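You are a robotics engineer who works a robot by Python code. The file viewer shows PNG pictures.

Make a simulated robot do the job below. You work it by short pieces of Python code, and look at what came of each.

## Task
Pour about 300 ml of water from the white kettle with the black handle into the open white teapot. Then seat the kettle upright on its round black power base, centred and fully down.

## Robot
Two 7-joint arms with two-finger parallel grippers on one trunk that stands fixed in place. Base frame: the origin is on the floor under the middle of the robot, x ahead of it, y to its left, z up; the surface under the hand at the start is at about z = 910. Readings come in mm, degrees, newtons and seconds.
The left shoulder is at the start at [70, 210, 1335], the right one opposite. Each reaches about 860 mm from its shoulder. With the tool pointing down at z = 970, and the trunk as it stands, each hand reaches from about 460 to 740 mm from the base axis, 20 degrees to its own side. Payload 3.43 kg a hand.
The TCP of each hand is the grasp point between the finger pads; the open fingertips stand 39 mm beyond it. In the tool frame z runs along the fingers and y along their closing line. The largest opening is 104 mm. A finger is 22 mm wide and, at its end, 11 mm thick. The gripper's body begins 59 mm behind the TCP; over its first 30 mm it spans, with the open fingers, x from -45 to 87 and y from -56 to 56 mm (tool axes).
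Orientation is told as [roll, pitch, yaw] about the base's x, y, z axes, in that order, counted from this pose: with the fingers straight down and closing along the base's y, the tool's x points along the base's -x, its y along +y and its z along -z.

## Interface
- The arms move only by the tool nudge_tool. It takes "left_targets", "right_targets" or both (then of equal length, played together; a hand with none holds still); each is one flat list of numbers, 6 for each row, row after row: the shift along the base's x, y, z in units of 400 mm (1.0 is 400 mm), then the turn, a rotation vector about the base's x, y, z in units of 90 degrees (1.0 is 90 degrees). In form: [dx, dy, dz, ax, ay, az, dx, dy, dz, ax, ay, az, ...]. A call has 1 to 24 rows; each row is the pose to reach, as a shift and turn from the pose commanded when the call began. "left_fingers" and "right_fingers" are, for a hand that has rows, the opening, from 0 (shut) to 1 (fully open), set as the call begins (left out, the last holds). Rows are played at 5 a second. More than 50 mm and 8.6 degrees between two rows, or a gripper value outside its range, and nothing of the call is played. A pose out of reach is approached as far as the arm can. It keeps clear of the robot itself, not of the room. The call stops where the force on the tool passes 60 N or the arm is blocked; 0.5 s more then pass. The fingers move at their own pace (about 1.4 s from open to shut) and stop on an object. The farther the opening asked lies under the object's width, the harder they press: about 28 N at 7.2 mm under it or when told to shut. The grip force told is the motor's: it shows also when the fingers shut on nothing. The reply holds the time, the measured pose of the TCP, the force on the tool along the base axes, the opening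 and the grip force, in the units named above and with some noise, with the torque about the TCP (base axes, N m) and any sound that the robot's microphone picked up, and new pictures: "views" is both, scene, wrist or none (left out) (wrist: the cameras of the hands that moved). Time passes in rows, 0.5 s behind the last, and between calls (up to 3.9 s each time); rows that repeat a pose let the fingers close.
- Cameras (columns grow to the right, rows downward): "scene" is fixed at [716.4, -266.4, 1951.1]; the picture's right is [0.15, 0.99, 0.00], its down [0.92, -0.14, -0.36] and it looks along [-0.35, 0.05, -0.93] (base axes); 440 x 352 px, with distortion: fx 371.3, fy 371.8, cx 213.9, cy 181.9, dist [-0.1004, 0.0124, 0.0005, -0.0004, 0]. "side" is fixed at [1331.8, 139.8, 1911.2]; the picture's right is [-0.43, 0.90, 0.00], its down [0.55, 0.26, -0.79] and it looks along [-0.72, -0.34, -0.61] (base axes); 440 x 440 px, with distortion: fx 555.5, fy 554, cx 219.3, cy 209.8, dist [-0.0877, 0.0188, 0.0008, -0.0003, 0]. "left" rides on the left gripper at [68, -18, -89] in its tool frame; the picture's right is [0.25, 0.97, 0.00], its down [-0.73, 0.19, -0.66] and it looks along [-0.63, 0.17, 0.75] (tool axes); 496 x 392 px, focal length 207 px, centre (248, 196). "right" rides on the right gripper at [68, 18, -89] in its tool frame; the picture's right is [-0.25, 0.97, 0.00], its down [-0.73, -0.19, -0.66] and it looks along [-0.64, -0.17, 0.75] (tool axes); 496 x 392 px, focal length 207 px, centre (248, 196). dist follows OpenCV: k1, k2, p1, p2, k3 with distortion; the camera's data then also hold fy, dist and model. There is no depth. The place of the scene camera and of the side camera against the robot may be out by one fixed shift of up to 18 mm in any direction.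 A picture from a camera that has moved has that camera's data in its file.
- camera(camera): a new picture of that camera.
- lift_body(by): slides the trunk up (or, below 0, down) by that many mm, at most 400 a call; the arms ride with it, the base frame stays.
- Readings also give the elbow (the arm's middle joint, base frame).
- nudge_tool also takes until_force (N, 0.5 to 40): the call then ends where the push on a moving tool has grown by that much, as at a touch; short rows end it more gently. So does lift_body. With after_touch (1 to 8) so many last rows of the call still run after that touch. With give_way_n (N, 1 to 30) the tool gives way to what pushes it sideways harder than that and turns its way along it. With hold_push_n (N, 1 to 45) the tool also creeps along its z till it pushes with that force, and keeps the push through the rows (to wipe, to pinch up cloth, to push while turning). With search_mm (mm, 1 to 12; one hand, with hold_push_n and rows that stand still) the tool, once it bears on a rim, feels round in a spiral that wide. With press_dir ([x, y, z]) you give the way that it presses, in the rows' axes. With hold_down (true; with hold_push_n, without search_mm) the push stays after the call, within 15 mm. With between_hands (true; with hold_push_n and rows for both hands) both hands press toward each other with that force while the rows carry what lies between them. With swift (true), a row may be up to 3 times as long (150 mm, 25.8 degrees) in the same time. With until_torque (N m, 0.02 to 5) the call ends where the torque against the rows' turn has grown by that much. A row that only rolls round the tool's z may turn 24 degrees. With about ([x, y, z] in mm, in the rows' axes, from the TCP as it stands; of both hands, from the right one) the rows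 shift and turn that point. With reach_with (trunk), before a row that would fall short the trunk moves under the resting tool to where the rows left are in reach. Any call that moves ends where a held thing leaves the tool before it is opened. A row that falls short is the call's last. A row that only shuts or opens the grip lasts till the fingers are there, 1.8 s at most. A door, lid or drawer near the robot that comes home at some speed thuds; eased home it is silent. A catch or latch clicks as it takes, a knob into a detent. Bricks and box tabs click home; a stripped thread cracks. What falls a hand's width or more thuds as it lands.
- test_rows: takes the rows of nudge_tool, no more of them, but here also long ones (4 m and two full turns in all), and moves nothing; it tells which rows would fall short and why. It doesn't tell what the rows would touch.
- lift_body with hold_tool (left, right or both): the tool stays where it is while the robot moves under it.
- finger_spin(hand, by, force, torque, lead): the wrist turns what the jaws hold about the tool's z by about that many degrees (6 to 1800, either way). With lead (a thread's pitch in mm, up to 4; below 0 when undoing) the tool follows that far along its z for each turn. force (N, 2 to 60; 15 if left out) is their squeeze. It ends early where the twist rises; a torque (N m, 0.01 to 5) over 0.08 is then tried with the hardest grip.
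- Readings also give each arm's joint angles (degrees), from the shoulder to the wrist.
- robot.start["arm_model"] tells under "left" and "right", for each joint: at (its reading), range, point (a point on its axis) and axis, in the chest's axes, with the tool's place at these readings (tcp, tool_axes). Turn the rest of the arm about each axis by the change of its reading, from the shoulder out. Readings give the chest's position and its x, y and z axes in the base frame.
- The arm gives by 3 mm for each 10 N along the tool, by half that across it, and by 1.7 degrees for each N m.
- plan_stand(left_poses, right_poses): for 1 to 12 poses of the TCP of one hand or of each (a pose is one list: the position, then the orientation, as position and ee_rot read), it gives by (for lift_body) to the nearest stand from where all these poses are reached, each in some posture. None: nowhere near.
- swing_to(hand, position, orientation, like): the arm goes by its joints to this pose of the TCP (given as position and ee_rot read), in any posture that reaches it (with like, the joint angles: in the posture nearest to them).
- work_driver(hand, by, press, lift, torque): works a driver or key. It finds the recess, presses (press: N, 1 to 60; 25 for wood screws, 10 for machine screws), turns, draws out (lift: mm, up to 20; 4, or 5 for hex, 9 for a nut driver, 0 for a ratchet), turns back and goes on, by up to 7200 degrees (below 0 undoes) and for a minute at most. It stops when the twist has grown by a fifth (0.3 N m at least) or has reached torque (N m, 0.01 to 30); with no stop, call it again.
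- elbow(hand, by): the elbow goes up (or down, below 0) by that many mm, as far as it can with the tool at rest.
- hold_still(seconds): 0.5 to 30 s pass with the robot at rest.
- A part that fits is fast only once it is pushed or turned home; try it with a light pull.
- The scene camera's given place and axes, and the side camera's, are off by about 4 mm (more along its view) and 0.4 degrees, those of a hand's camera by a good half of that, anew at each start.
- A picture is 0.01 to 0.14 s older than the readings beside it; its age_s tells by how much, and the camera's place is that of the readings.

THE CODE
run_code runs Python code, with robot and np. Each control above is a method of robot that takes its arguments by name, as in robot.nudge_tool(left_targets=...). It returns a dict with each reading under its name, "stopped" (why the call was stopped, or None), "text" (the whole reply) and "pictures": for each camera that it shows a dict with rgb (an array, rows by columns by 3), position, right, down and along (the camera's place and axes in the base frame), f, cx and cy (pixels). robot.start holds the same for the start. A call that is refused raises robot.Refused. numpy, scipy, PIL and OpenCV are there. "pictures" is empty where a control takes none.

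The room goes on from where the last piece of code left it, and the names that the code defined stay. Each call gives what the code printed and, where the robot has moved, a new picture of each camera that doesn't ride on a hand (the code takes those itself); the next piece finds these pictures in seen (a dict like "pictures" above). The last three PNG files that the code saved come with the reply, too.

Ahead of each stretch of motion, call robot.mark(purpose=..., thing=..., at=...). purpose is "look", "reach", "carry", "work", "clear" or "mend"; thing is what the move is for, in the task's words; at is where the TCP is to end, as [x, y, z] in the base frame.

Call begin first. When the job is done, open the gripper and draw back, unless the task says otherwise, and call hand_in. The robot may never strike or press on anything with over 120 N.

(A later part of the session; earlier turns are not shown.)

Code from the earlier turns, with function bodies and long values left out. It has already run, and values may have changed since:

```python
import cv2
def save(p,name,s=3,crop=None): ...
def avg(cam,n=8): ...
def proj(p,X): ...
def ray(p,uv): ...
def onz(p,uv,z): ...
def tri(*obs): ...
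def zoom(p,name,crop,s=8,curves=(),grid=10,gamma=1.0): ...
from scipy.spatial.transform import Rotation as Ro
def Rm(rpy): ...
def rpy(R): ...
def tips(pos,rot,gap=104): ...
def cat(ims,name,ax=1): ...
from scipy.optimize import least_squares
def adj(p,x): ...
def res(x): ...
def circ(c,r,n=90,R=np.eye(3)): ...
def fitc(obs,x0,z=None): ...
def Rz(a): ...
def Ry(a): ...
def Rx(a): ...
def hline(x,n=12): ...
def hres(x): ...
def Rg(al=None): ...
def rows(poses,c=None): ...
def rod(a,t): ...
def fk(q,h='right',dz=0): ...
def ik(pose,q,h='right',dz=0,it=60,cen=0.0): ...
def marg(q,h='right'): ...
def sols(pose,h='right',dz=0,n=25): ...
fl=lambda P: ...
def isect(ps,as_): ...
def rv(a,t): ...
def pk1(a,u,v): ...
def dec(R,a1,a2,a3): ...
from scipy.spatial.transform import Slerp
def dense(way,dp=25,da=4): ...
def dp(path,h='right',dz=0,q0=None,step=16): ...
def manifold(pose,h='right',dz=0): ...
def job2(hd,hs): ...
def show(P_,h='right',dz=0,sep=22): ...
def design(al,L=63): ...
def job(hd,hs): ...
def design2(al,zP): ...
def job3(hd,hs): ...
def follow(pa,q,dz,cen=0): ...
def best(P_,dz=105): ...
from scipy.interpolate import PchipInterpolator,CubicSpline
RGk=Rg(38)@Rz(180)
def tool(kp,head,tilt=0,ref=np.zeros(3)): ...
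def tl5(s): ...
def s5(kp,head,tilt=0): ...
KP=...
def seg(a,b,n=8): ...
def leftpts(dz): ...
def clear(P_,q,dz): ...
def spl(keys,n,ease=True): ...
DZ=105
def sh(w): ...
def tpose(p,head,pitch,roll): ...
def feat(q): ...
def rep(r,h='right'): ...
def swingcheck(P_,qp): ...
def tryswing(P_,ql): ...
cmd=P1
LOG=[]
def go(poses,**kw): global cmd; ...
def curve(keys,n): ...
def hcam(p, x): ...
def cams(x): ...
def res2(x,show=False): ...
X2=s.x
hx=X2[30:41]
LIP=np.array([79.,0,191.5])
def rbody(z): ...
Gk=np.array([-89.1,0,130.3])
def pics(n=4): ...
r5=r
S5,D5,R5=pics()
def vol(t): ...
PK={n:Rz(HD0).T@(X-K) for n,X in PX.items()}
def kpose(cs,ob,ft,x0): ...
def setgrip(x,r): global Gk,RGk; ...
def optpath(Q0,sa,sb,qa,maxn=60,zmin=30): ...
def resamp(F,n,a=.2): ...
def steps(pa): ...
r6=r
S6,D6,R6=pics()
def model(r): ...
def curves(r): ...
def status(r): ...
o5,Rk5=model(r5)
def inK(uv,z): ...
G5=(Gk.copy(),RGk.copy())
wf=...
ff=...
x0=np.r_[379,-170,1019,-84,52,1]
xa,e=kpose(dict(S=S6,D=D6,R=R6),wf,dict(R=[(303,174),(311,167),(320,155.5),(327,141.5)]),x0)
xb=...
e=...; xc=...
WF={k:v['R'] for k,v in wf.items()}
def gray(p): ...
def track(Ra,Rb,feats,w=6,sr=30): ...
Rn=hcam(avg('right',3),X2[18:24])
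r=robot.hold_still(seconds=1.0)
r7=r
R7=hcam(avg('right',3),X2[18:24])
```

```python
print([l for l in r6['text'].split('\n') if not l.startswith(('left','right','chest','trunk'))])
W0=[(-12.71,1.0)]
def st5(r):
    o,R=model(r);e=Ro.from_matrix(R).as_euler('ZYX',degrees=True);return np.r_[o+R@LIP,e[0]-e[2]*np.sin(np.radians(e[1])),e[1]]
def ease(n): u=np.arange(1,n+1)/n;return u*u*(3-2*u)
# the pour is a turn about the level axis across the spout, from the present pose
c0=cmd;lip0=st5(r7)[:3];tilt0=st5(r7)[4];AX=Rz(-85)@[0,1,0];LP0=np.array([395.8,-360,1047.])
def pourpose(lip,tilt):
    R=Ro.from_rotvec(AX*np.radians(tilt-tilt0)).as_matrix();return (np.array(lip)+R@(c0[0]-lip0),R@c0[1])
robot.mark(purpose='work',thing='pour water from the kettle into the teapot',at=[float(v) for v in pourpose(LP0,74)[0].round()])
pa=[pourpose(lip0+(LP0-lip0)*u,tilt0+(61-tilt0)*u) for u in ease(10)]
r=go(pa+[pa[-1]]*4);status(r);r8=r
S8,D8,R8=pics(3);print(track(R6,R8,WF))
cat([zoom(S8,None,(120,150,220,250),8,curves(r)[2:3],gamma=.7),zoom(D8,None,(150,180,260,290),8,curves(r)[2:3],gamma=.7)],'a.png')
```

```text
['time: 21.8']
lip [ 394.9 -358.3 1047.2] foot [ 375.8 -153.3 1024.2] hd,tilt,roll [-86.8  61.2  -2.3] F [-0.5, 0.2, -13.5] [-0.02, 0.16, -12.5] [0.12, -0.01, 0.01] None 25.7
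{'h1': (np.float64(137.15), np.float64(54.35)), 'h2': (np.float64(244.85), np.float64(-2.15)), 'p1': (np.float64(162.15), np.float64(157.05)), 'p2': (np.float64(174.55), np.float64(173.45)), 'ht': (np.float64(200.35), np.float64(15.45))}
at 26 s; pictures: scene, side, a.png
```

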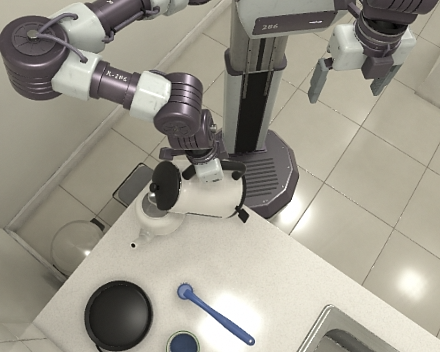

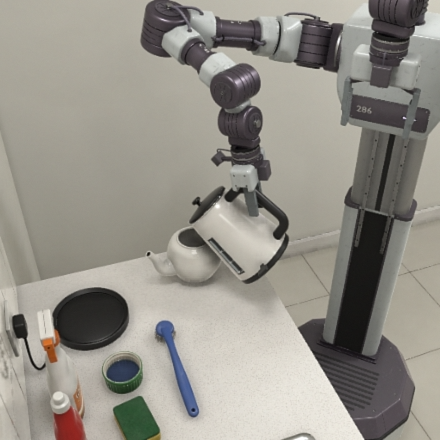

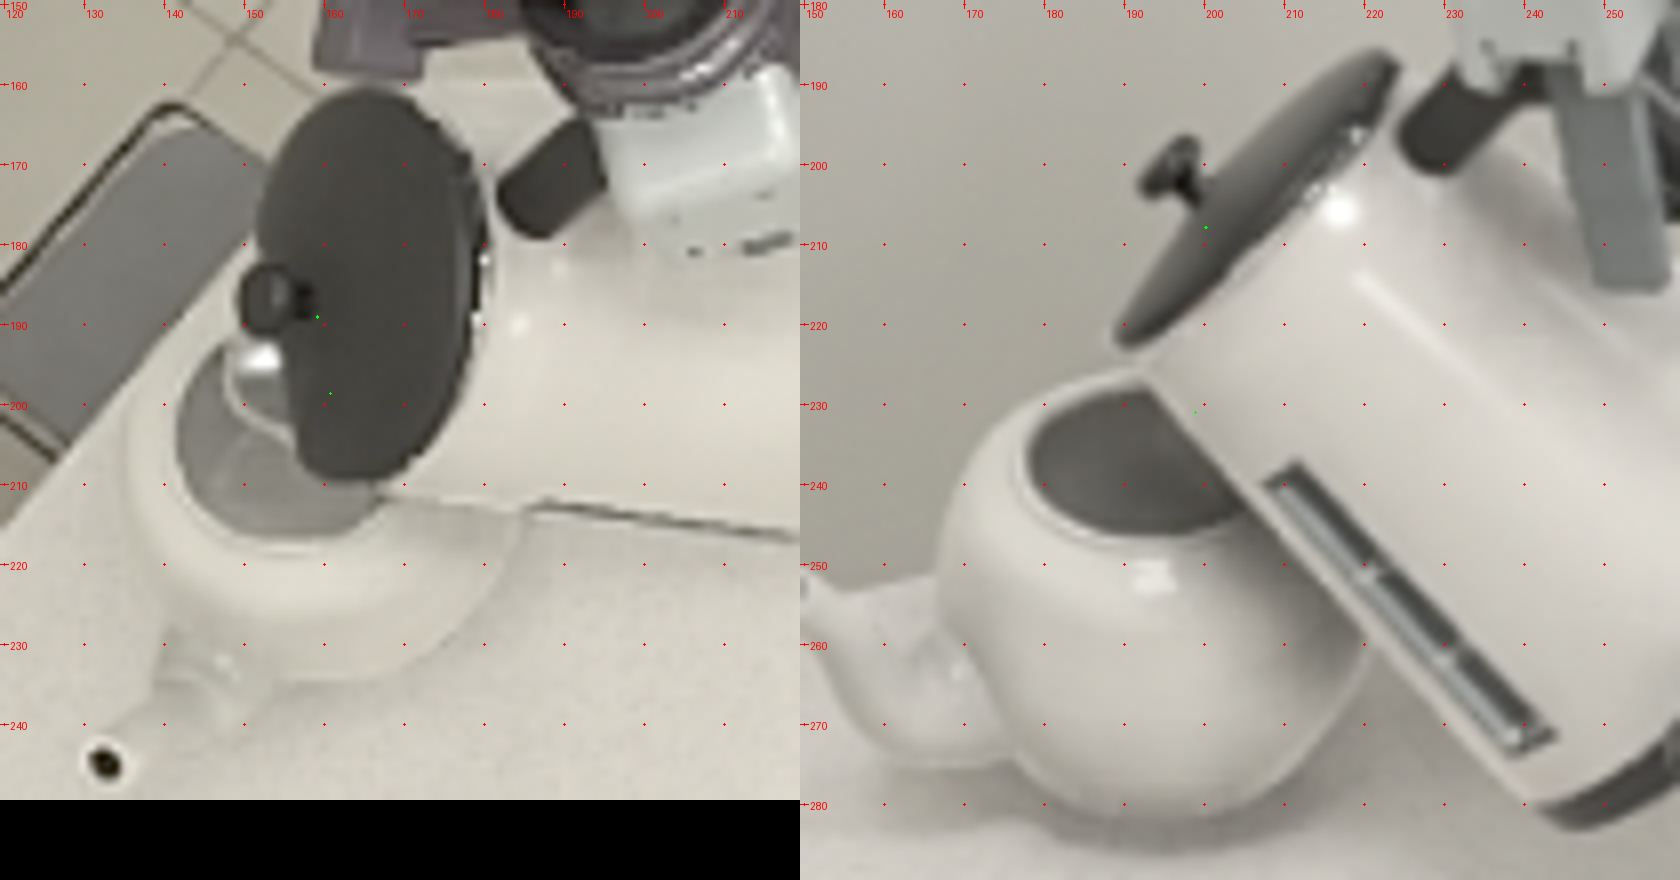

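```python
S8,D8,R8=pics(6)
zoom(R8,'a.png',(90,0,360,270),5,gamma=.7,grid=10)
cat([zoom(S8,None,(135,150,265,230),10,gamma=.6),zoom(D8,None,(175,175,305,290),10,gamma=.6)],'b.png',0)
L8=hcam(avg('left',4),X2[12:18]);save(L8,'c.png',2.5);print(r8['text'])
```

```text
time: 25.7
left_position: [377.5, 9.1, 1449.9]
left_ee_rot: [0.0, 0.1, 0.0]
left_ft_force: [0.5, 0.3, 0.3]
left_mean force: [-0.13, -0.16, -0.02]
left_wrist_torque: [0.01, 0.02, 0.0]
left_finger_gap: 104.0
left_gripper_force: 0.1
left_joint angles: [153.0, 8.7, -113.5, 110.0, -52.9, 53.8, -163.4]
left_elbow: [243.0, 236.4, 1751.3]
right_position: [382.9, -221.4, 1173.7]
right_ee_rot: [-0.8, -11.4, 95.2]
right_ft_force: [-0.5, 0.2, -13.5]
right_mean force: [-0.02, 0.16, -12.5]
right_wrist_torque: [0.12, -0.01, 0.01]
right_finger_gap: 24.0
right_gripper_force: 27.9
right_joint angles: [110.7, 52.3, -118.5, 133.1, -61.9, 3.6, 73.0]
right_elbow: [300.2, -473.6, 1510.7]
right joints allow a turn about the tool's z of: [100.0, -240.0]
trunk travel left (down, up): [-935.0, 5.0]
chest position: [6.3, -3.1, 1440.2]
chest axes: [[1.0, 0.0, -0.0042], [0.0, 1.0, 0.0019], [0.0042, -0.0019, 1.0]]
at 26 s; pictures: a.png, b.png, c.png
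```

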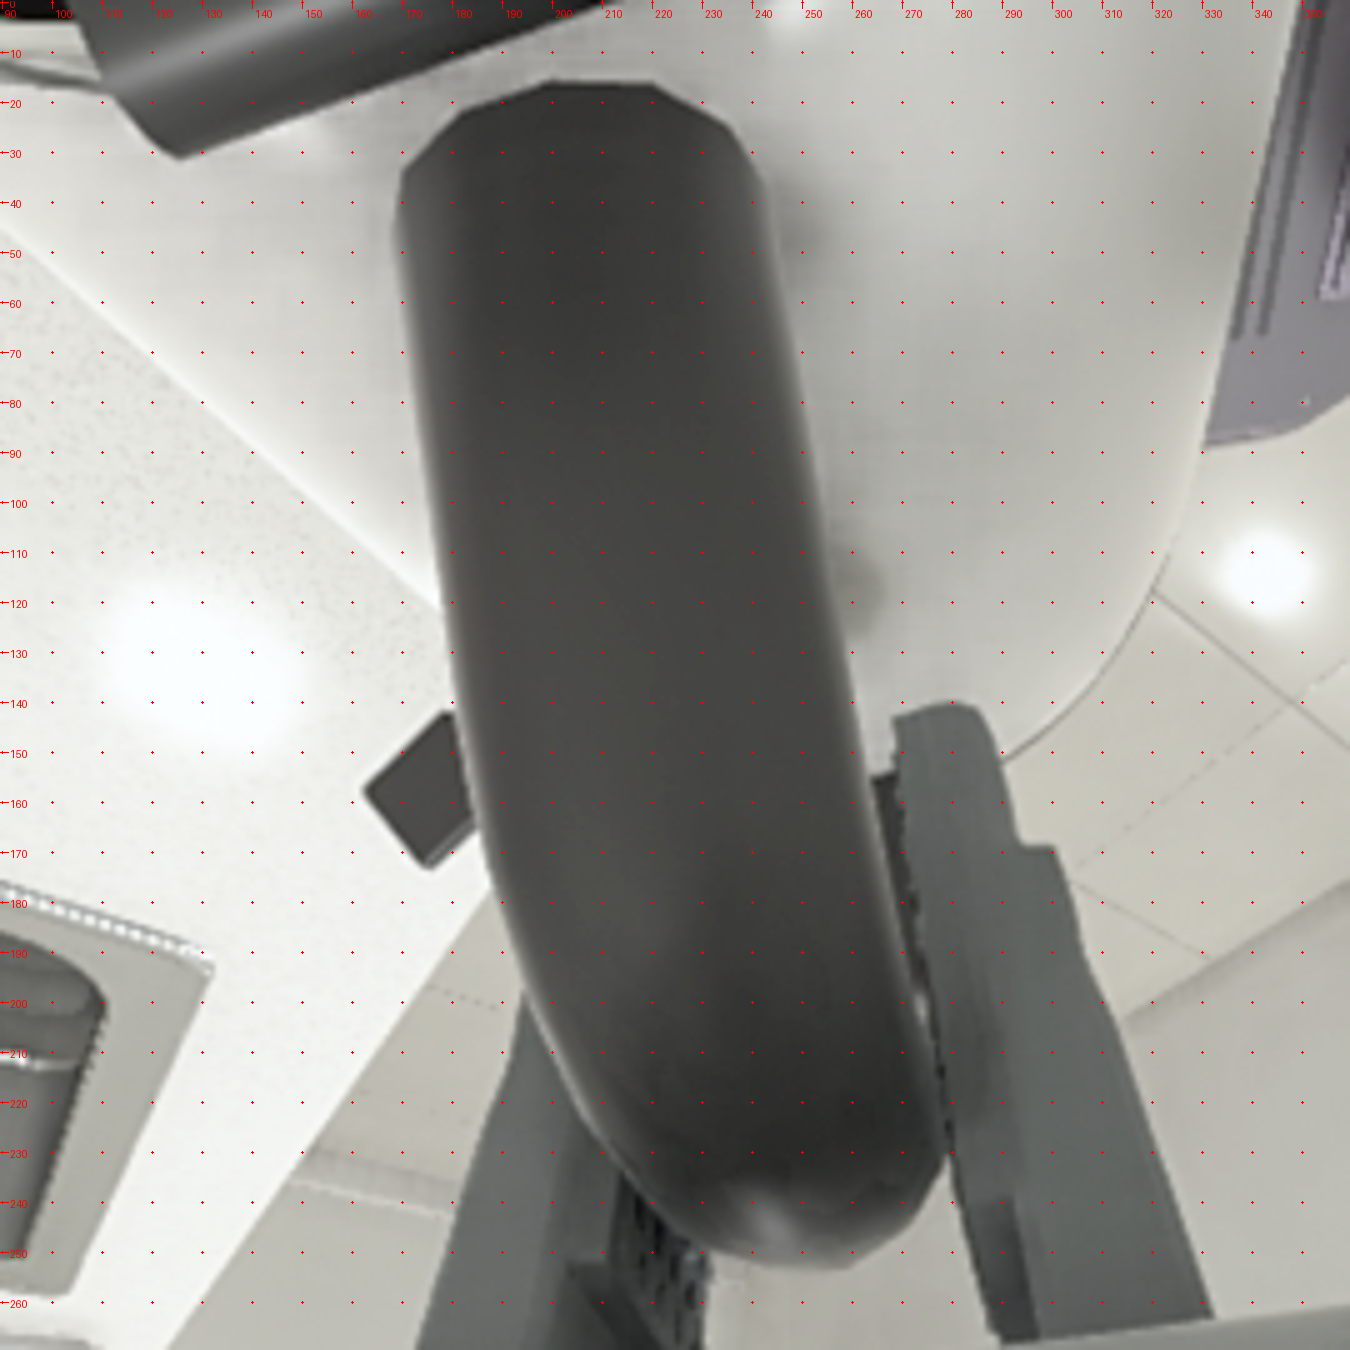

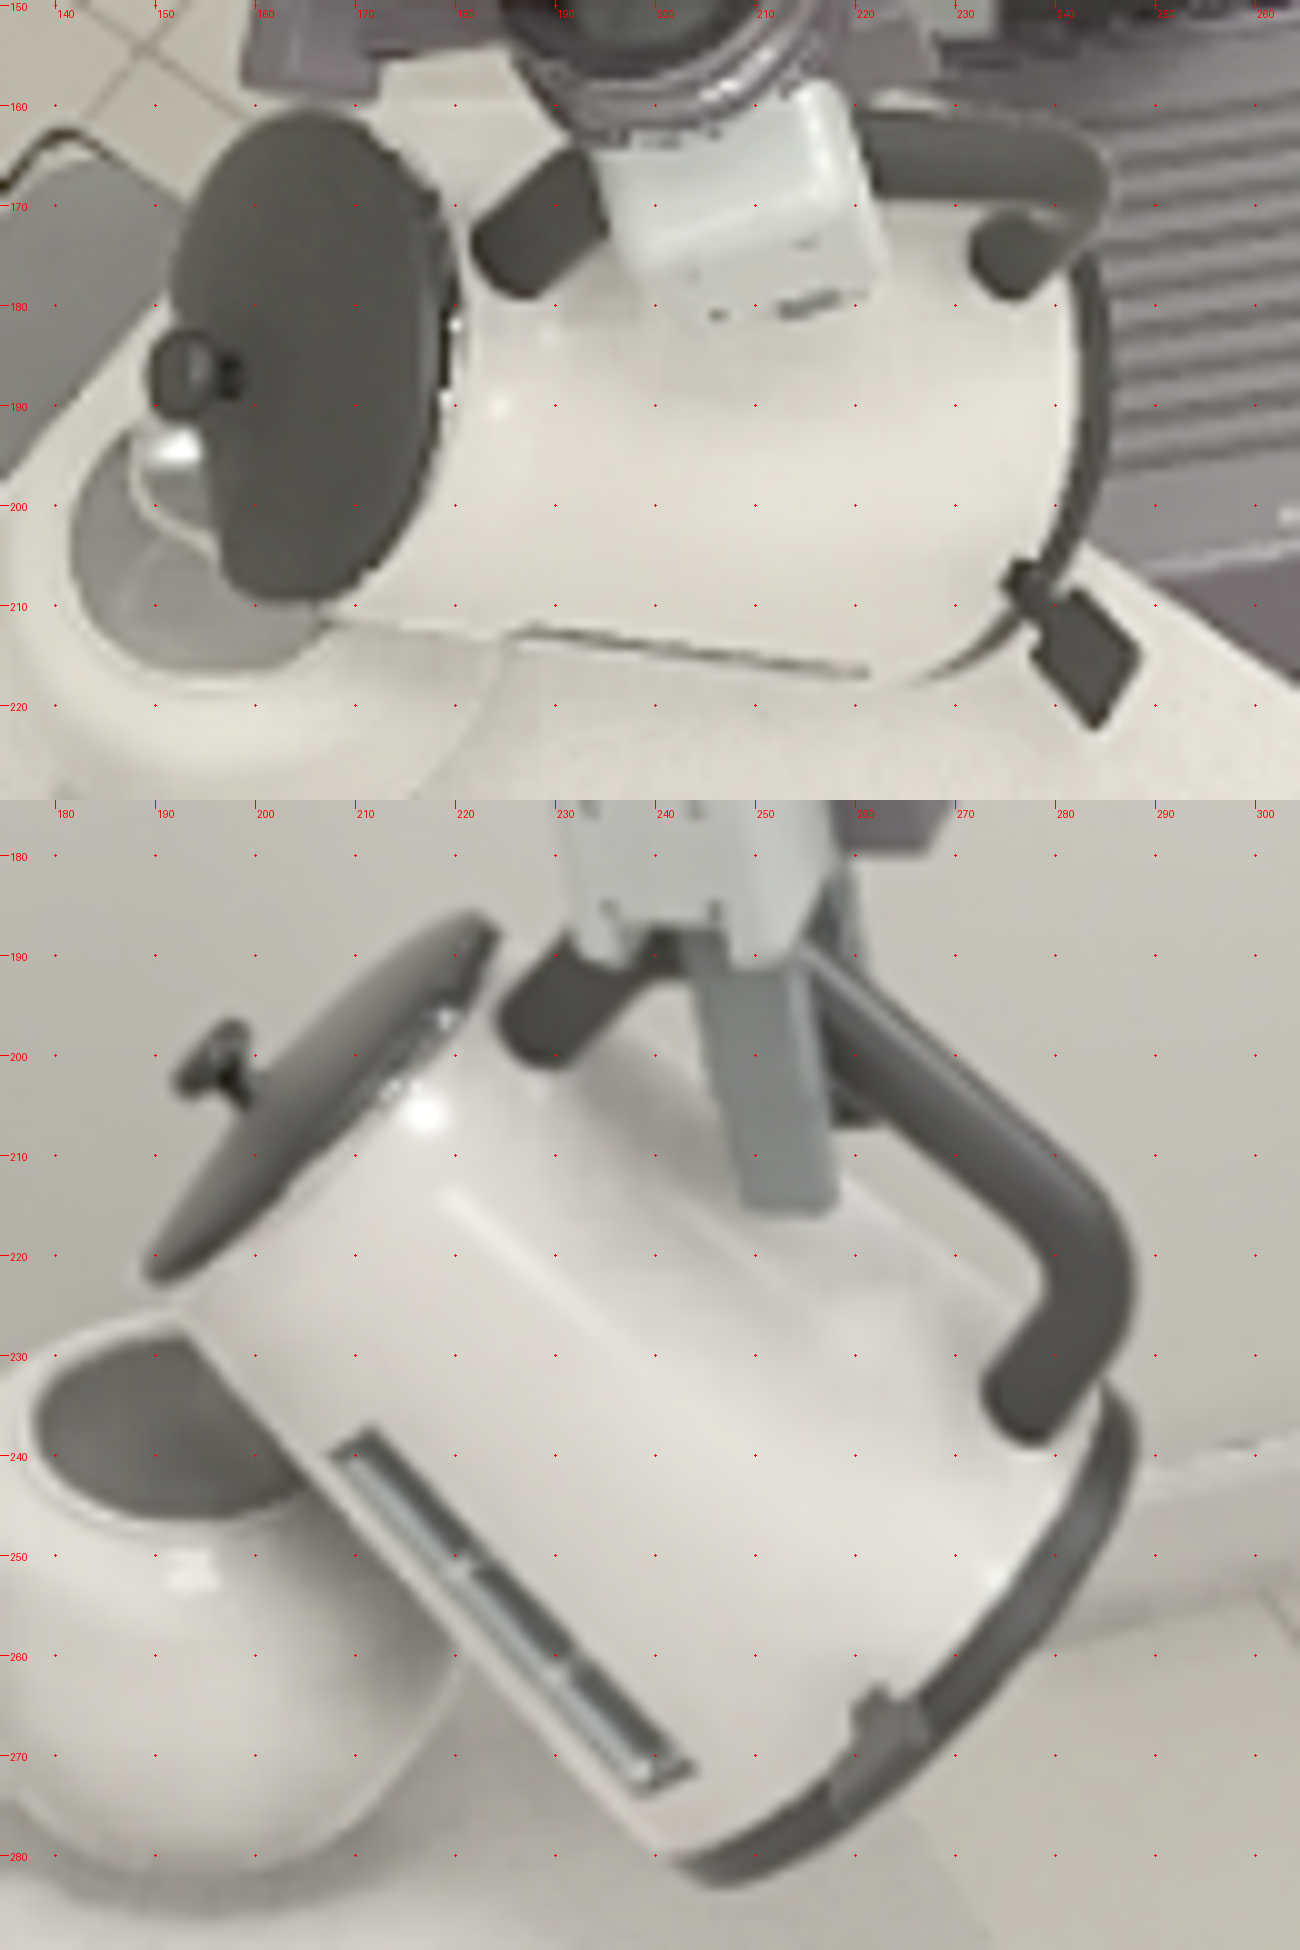

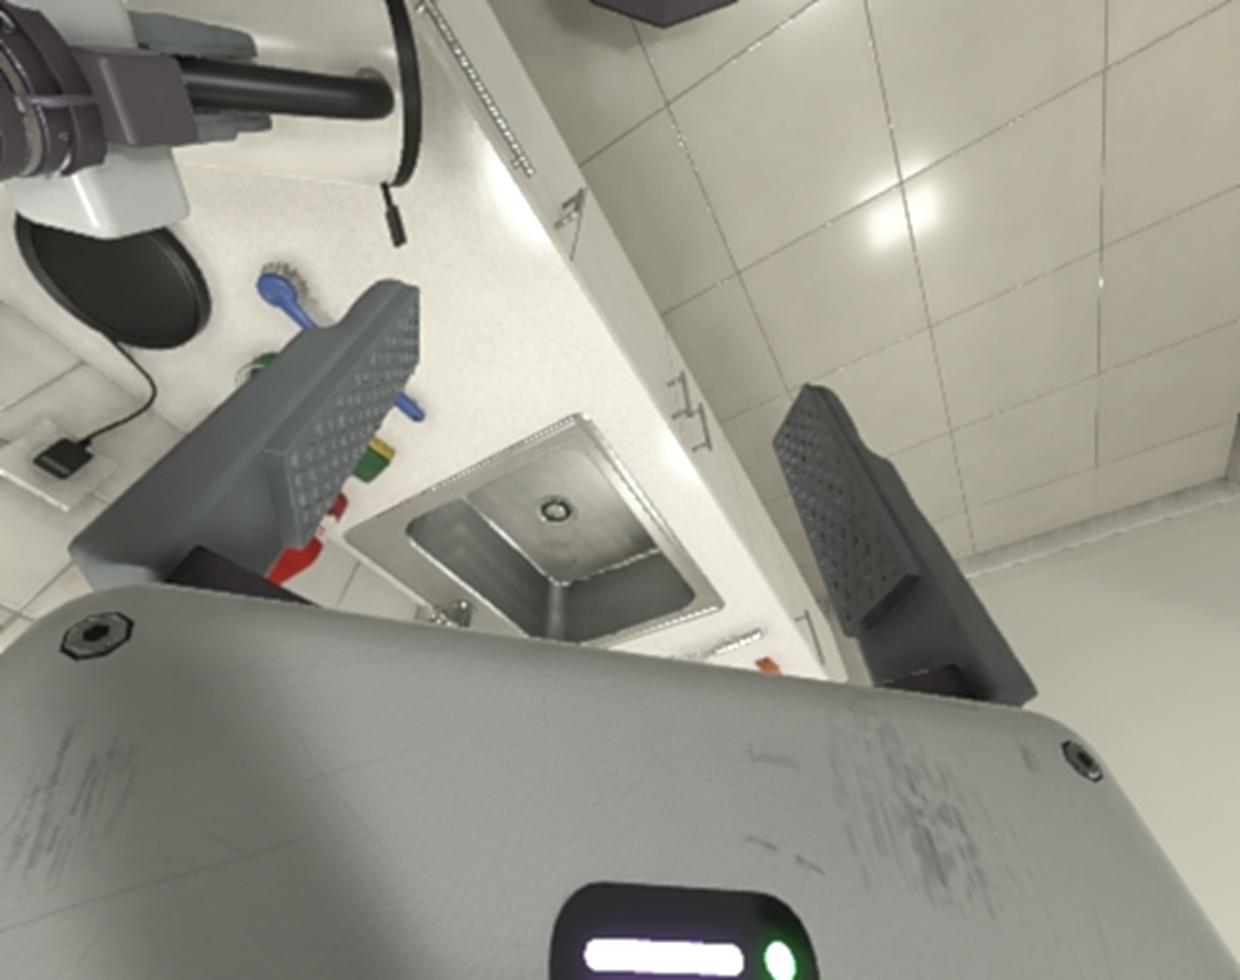

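```python
G6=(Gk.copy(),RGk.copy())
wf8=dict(h1=dict(R=(125.3,31.3)),p1=dict(R=(162,157.3)),p2=dict(R=(175,173.3)),ht=dict(R=(200,15.5)))
ff8=dict(knob=dict(S=(152.4,186.7),D=(195.3,199.6)),lip=dict(S=(148,197)),sw1=dict(S=(248.7,215.2),D=(266,265.3)),sw2=dict(S=(244,222.6),D=(258,273)))
ft8=dict(R=[(292,151),(305,141),(315,127.5),(322,114)],S=[(245.6,188),(243.5,200),(233,214.7)],D=[(246.5,283.3),(256,280.3),(275,262),(284.5,248),(288.2,238)])
x8,e=kpose(dict(S=S8,D=D8,R=R8),{**wf8,**ff8},ft8,xc);print(x8.round(1),e);setgrip(x8,r8);status(r8);G8=(Gk.copy(),RGk.copy())
def pivot(Ga,Gb):
    A=(Ga[1].T-Gb[1].T)[np.ix_([0,2],[0,2])];b=(Ga[1].T@Ga[0]-Gb[1].T@Gb[0])[[0,2]];p=np.linalg.solve(A,b);p3=np.array([p[0],0,p[1]]);return p.round(1),(Gb[1].T@(p3-Gb[0])).round(1)
print(pivot(G5,G6),pivot(G6,G8))
for G_,R_ in(G5,G6,G8):
    Hk=hline(hx,60);Ht=(Hk-G_)@R_;k=(np.abs(Ht[:,0])<11)&(Ht[:,2]<0);print('handle across pad',Ht[k][[0,-1]].round(1).tolist(),Hk[k][[0,-1]].round().tolist())
o,R=model(r8)
fing=np.array([np.array(r8['right_position'])+Rm(r8['right_ee_rot'])@[x_,y_,z_] for x_ in(-11,11) for y_ in(-25,12) for z_ in np.linspace(-45,23,10)])
zoom(D8,'a.png',(175,165,305,290),9,[hline(hx)[::3]@R.T+o,fing,circ(o+R@[0,0,2],78.2,60,R)],gamma=.6)
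```

```text
[ 379.6 -188.5 1009.4  -86.8   50.8   -1.8] [ 0.5  1.2  0.   0.4 -0.2  0.4 -0.2 -1.4 -0.7  0.7 -0.9  0.2  0.6  1.1 -1.1  0.5 -0.5  3.  -1.4 -0.3 -0.4  1.   1.3  0.4  0.5 -0.1  0.   0.3  0.7 -0.1 -1.2 -0.6 -0.3 -0.3]
grip [-106.4   -2.6  129.4] [ 0.7 12.6  1.8]
lip [ 396.7 -386.1 1069.1] foot [ 379.6 -188.5 1009.4] hd,tilt,roll [-86.8  50.8  -1.8] F [-0.5, 0.2, -13.5] [-0.02, 0.16, -12.5] [0.12, -0.01, 0.01] None 25.7
(array([-88.1, 230.4]), array([ 81.7,  -3.6, -55.8])) (array([-116.2,  176.9]), array([ 22.7,  -3.6, -42.8]))
handle across pad [[-10.9, -2.8, -31.9], [10.6, -2.8, -41.3]] [[-122.0, 0.0, 141.0], [-118.0, 0.0, 164.0]]
handle across pad [[-10.2, -2.8, -23.1], [10.3, -3.2, -35.1]] [[-122.0, 0.0, 139.0], [-118.0, 0.0, 162.0]]
handle across pad [[-10.9, -3.1, -12.2], [10.2, -3.4, -32.2]] [[-123.0, 0.0, 132.0], [-119.0, 0.0, 161.0]]
at 26 s; pictures: a.png
```

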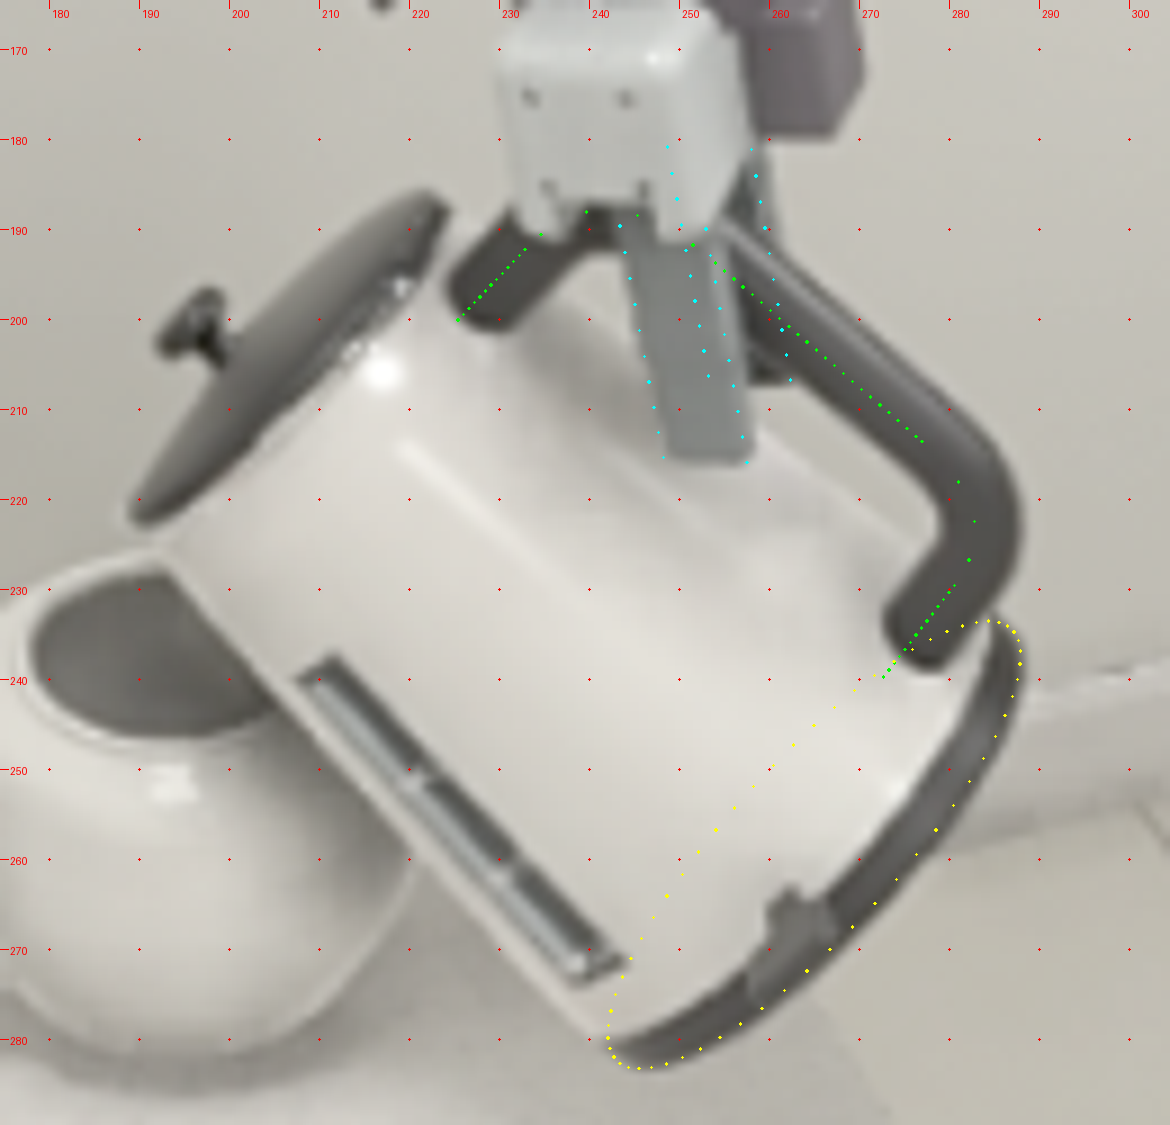

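```python
o8,Rk8=model(r8);cmdL=(np.array(r8['left_position']),Rm(r8['left_ee_rot']));qL0=np.array(r8['left_joint angles'])
def leftg(o,R,pk,flip,zb=68,L=36):
    Rl=Rg(pk)@Rz(180 if flip else 0);return (o+R@(np.array([-125.,0,zb])+Rl[:,2]*(L-23)),R@Rl)
lip8=o8+Rk8@LIP
def move(P_,lip,dt):
    R=Ro.from_rotvec(AX*np.radians(dt)).as_matrix();return (np.array(lip)+R@(P_[0]-lip8),R@P_[1])
def box(xs,ys,zs): return np.array([[x,y,z] for x in np.linspace(*xs,4) for y in np.linspace(*ys,4) for z in np.linspace(*zs,4)])
def handpts(P_,s):
    b=np.vstack([box((-23,23),(-56,56),(-105,-59)),box((-45,-20),(-16,16),(-108,-65)),box((20,90),(s*18-18,s*18+18),(-120,-80)),box((-32,32),(-32,32),(-150,-105)),box((-45,45),(-45,45),(-240,-155)),box((-11,11),(-26,26),(-59,23))]);return b@P_[1].T+P_[0]
PR=(np.array(r8['right_position']),Rm(r8['right_ee_rot']))
for flip in(1,0):
  for pk in(-15,-30,-45):
    gl=leftg(o8,Rk8,pk,flip);d=np.linalg.norm(handpts(gl,-1)[:,None]-handpts(PR,1),axis=2).min()
    w=[(gl[0]-gl[1][:,2]*70,gl[1]),gl,move(gl,LP0,11),move(gl,LP0,30)]
    b,tr_=dp(dense(w),'left',DZ,step=20);print(flip,pk,gl[0].round(),'gap',round(d),round(b),(tr_[0].round(),tr_[-1].round()) if b>=0 else tr_)
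    if flip: print('    ',robot.test_rows(left_targets=rows(w,cmdL),right_targets=rows([cmd,cmd,move(cmd,LP0,11),move(cmd,LP0,30)]))['text'])
```

```text
1 -15 [ 381. -173. 1142.] gap 18 14 (array([  53.,   20.,  -61.,  122.,  -61.,  -23., -101.]), array([ 96.,  -9., -90.,  96., -65.,  -2., -68.]))
     every row is in reach
1 -30 [ 381. -174. 1145.] gap 9 23 (array([  29.,   20.,  -43.,  119.,  -58.,  -17., -126.]), array([ 89.,  -0., -90., 106., -52., -13., -73.]))
     every row is in reach
1 -45 [ 381. -175. 1148.] gap 8 31 (array([  23.,   25.,  -48.,  113.,  -37.,   -0., -141.]), array([ 79.,   8., -90., 111., -37., -21., -86.]))
     every row is in reach
0 -15 [ 381. -173. 1142.] gap 18 14 (array([ 53.,  20., -61., 122., -61., -23.,  79.]), array([ 96.,  -9., -90.,  96., -65.,  -2., 112.]))
0 -30 [ 381. -174. 1145.] gap 9 23 (array([ 29.,  20., -43., 119., -58., -17.,  54.]), array([ 89.,  -0., -90., 106., -52., -13., 107.]))
0 -45 [ 381. -175. 1148.] gap 8 31 (array([ 16.,  18., -35., 112., -51.,  -2.,  35.]), array([ 79.,   8., -90., 111., -37., -21.,  94.]))
at 26 s; pictures: scene, side
```

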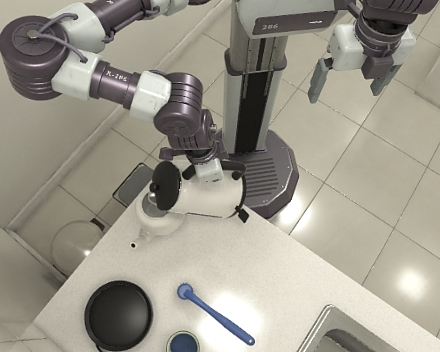

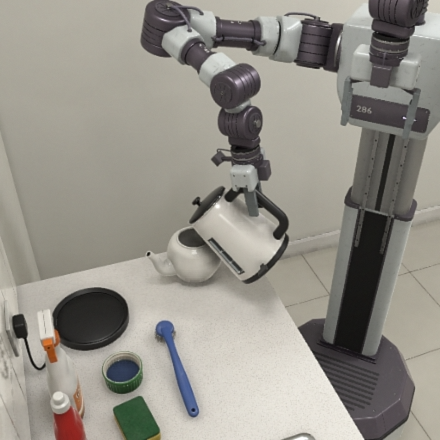

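```python
RLk=Rg(-20)@Rz(180);GLk=np.array([-122.,0,55])+RLk[:,2]*12
gl=(o8+Rk8@GLk,Rk8@RLk);print(gl[0],rpy(gl[1]))
back=lambda d:(gl[0]-gl[1][:,2]*d,gl[1])
n=24;u=resamp(np.linspace(0,1,5),n,.25)
ks=np.array([cmdL[0],[374,0,1300],back(95)[0]+[0,0,5],back(50)[0],back(12)[0]]);d=np.r_[0,np.cumsum(np.linalg.norm(np.diff(ks,axis=0),axis=1))]
pos=PchipInterpolator(d/d[-1],ks)(u);ur=np.r_[resamp(np.linspace(0,1,5),19,.3),np.ones(5)]
paL=list(zip(pos,Slerp([0,1],Ro.from_matrix([cmdL[1],gl[1]]))(np.clip(ur,0,1)).as_matrix()))
KW=KP@Rk8.T+o8
print([round(np.linalg.norm(handpts(P_,-1)[:,None]-handpts(PR,1),axis=2).min()) for P_ in paL+[gl]])
pp=[cmdL]+paL;print(max(np.linalg.norm(a[0]-b[0]) for a,b in zip(pp,pp[1:])),max(np.degrees(Ro.from_matrix(a[1]@b[1].T).magnitude()) for a,b in zip(pp,pp[1:])))
t1=robot.test_rows(left_targets=rows(paL,cmdL))['text'];w=paL[2::3]+[gl]
t2=robot.test_rows(left_targets=rows(w+[move(gl,LP0,11),move(gl,LP0,30)],cmdL),right_targets=rows([cmd]*len(w)+[move(cmd,LP0,11),move(cmd,LP0,30)]))['text'];print(t1,t2)
def go2(pl=None,pr=None,**kw):
    global cmd,cmdL
    if pl: kw['left_targets']=rows(pl,cmdL)
    if pr: kw['right_targets']=rows(pr,cmd)
    r=robot.nudge_tool(**kw);LOG.append(r)
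    if pl: cmdL=pl[-1] if not r['stopped'] else (np.array(r['left_position']),Rm(r['left_ee_rot']))
    if pr: cmd=pr[-1] if not r['stopped'] else (np.array(r['right_position']),Rm(r['right_ee_rot']))
    return r
if t1==t2=='every row is in reach':
    robot.mark(purpose='reach',thing="lower end of the kettle's black handle",at=[float(v) for v in gl[0].round()])
    r=go2(paL,left_fingers=.58);rep(r,'left');status(r);r9=r
    S9,D9,R9=pics(4);L9=hcam(avg('left',4),X2[12:18]);WF8={k:v['R'] for k,v in wf8.items()};print(WF8,track(R8,R9,WF8))
    o,R=model(r);zoom(L9,'a.png',(100,0,400,290),4,[hline(hx)[::3]@R.T+o,circ(o+R@[0,0,2],78.2,90,R)],gamma=.7,grid=20)
```

```text
[ 380.06637855 -164.2249107  1132.55929385] [ 2.1723257  59.15445752 96.47335545]
[197, 196, 194, 191, 189, 183, 178, 171, 166, 161, 154, 145, 135, 125, 116, 109, 104, 91, 74, 58, 46, 37, 33, 31, 28]
20.696916408193296 7.270083305661806
every row is in reach every row is in reach
{'stopped': None, 'time': 31.7, 'left_position': [377.3, -152.6, 1139.1], 'left_ee_rot': [2.0, 59.0, 96.2], 'left_ft_force': [0.0, -0.5, 0.3], 'left_wrist_torque': [0.0, -0.04, 0.02], 'left_finger_gap': 60.9, 'left_gripper_force': 0.0, 'left_joint angles': [76.3, 18.9, -111.0, 116.7, -8.6, -20.3, -104.3], 'left_elbow': [401.5, 299.6, 1346.0], "left joints allow a turn about the tool's z of": [70.0, -290.0], 'chest position': [6.9, -2.8, 1440.3]}
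lip [ 396.6 -386.1 1069.2] foot [ 379.5 -188.5 1009.5] hd,tilt,roll [-86.8  50.8  -1.8] F [-0.8, -0.3, -12.7] None [0.17, 0.03, 0.0] None 31.7
{'h1': (125.3, 31.3), 'p1': (162, 157.3), 'p2': (175, 173.3), 'ht': (200, 15.5)} {'h1': (np.float64(125.05), np.float64(31.25)), 'p1': (np.float64(161.95), np.float64(157.15)), 'p2': (np.float64(174.95), np.float64(173.15)), 'ht': (np.float64(200.05), np.float64(15.35))}
at 32 s; pictures: scene, side, a.png
```

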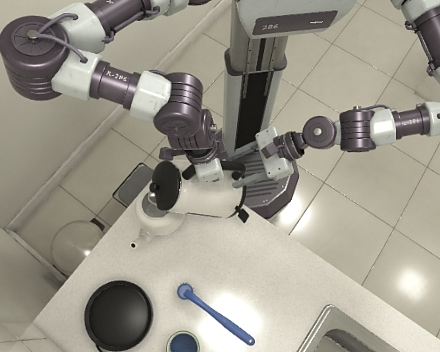

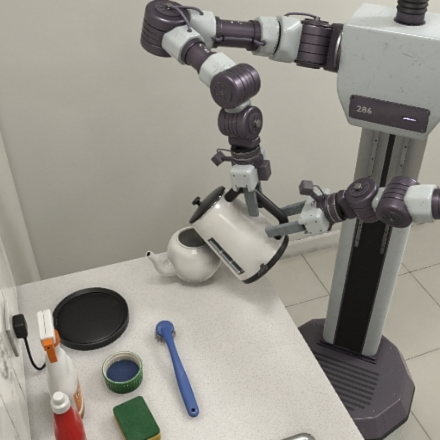

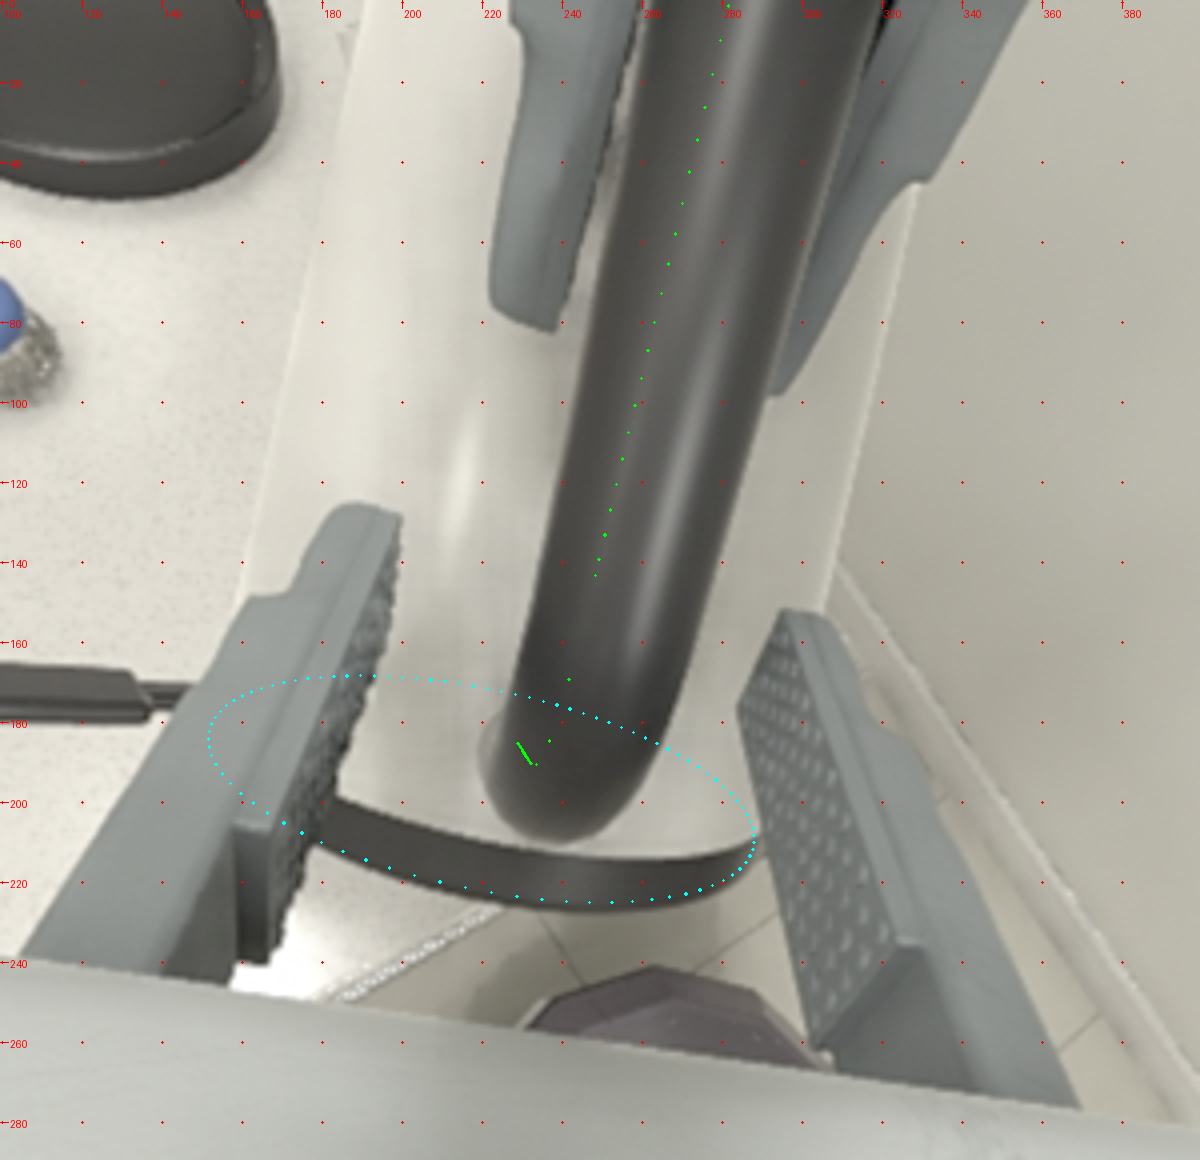

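```python
pl9=np.array(r9['left_position']);Rl9=Rm(r9['left_ee_rot'])
lp=[((-1,1,1),(200,128.5)),((-1,1,0),(167.7,206)),((-1,-1,0),(167,240.5)),((1,1,1),(294.7,151.7)),((1,-1,1),(283.5,176.5)),((1,1,0),(323.7,235.5)),((1,-1,0),(302.3,261.3))]
f=lambda x:np.r_[np.concatenate([(proj(hcam(L9,x),pl9+Rl9@[sx*10.3,sy*30.4,30.3 if t else -37.2])[0]-uv)/.6 for (sy,sx,t),uv in lp]),x[:3]/3,x[3:]/.25]
s=least_squares(f,np.zeros(6));print(s.x.round(2),s.fun.round(1));XL=X2[12:18]+s.x;L9c=hcam(L9,s.x)
sl=[(260.7,0),(249,79.5),(235.7,138.3),(225.7,178.3),(319.5,0),(290.7,99.5),(274.5,157),(263.3,189.5),(239.5,210.3),(219,190)]
Hk=hline(hx,40);Ht=((Hk@Rk8.T+o8)-pl9)@Rl9
def f(x):
    Hh=(Ht+np.c_[x[0]+0*Ht[:,0],x[1]+x[2]*Ht[:,0]/100,0*Ht[:,0]+x[4]])@Rl9.T+pl9
    return [np.linalg.norm(np.cross(Hh-L9c['position'],ray(L9c,uv)),axis=1).min()-x[3] for uv in sl]+[x[4]/5]
s=least_squares(f,[0,0,0,11.5,0]);print(s.x.round(2),s.fun.round(1))
i=np.linalg.norm(Hk-[-122,0,55],axis=1).argmin();hc=Ht[i]+[s.x[0],s.x[1],s.x[4]];print(Ht[i].round(1),hc.round(1),cmdL[0]-pl9)
zoom(L9c,'a.png',(100,0,400,290),4,[(Ht[::3]+[s.x[0],s.x[1],s.x[4]])@Rl9.T+pl9],gamma=.7,grid=20)
```

```text
[-1.65  0.1   1.8   0.2  -0.01 -0.14] [ 1.  -0.8 -0.1  0.9  0.1  0.8  0.3 -0.5 -0.4 -0.1 -0.2 -1.4 -0.7  0.6 -0.6  0.   0.6  0.8 -0.  -0.6]
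[-0.34  1.79  0.01 10.69 -2.04] [ 1.3 -0.8 -0.6 -0.6  0.4  0.  -0.   0.1 -0.6  0.9 -0.4]
[ 0.6 -2.   2.1] [ 0.2 -0.2  0. ] [ 2.05764453 -1.34404002 -0.39242231]
at 32 s; pictures: a.png
```

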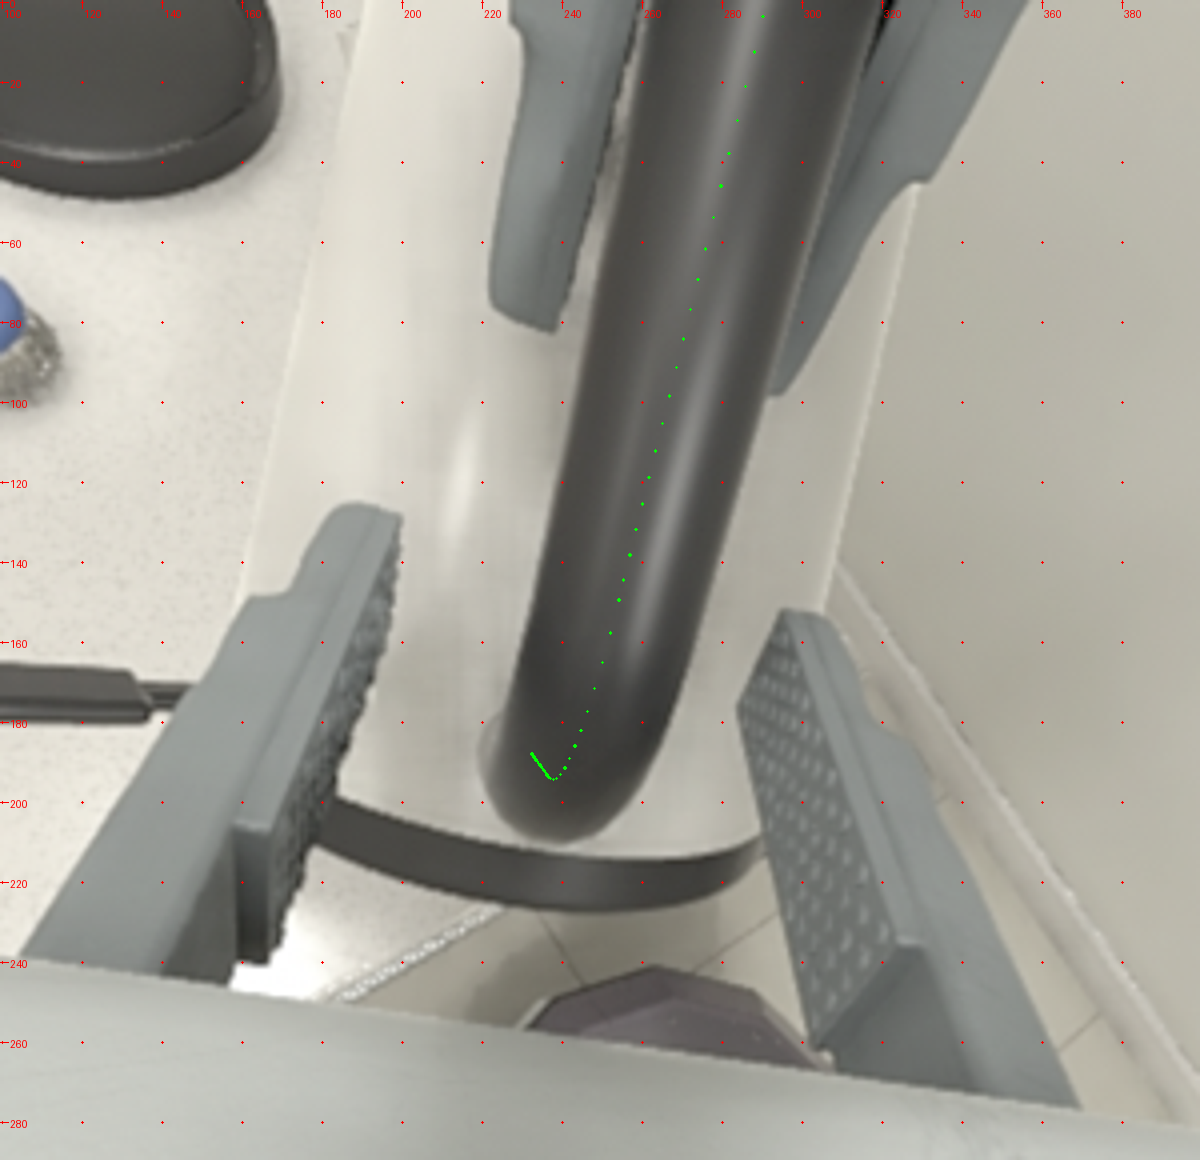

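```python
tg=pl9+Rl9@[3,-.2,10]+.4*(cmdL[0]-pl9)
r=go2([(cmdL[0]+(tg-cmdL[0])*u,cmdL[1]) for u in(.5,1)]);print(Rl9.T@(np.array(r['left_position'])-pl9),r['left_ft_force'])
r=go2([cmdL],left_fingers=0.0);print(r['text']);r10=r
S10,D10,R10=pics(4);L10=hcam(avg('left',4),XL);print(track(R8,R10,WF8))
o,R=model(r);cat([zoom(L10,None,(100,0,400,290),3,[hline(hx)[::3]@R.T+o,circ(o+R@[0,0,2],78.2,90,R)],gamma=.7,grid=20),zoom(D10,None,(170,150,340,295),6,curves(r),gamma=.7,grid=20)],'a.png')
```

```text
[2.49312403 0.16041999 9.01435511] [-0.3, -0.2, 0.1]
time: 33.8
left_position: [377.8, -161.6, 1136.3]
left_ee_rot: [2.4, 58.8, 96.6]
left_ft_force: [0.3, 0.1, 0.3]
left_mean force: [0.22, -0.03, -0.23]
left_wrist_torque: [0.01, -0.03, -0.01]
left_finger_gap: 23.4
left_gripper_force: 28.2
left_joint angles: [76.5, 17.1, -111.7, 115.3, -8.1, -20.4, -103.4]
left_elbow: [407.7, 290.7, 1346.1]
right_position: [382.8, -221.5, 1173.7]
right_ee_rot: [-0.6, -11.5, 95.2]
right_ft_force: [-0.6, 0.0, -13.0]
right_mean force: [-0.06, -0.32, -12.7]
right_wrist_torque: [0.18, 0.04, 0.0]
right_finger_gap: 24.0
right_gripper_force: 27.8
right_joint angles: [110.7, 52.4, -118.5, 133.2, -61.9, 3.6, 73.0]
right_elbow: [296.0, -477.1, 1511.0]
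left joints allow a turn about the tool's z of: [80.0, -290.0]
trunk travel left (down, up): [-935.0, 5.0]
chest position: [7.1, -3.0, 1440.2]
chest axes: [[1.0, 0.0, -0.0047], [0.0, 1.0, 0.0018], [0.0047, -0.0018, 1.0]]
{'h1': (np.float64(124.95), np.float64(31.15)), 'p1': (np.float64(161.95), np.float64(157.15)), 'p2': (np.float64(174.95), np.float64(173.15)), 'ht': (np.float64(199.95), np.float64(15.35))}
at 34 s; pictures: scene, side, a.png
```

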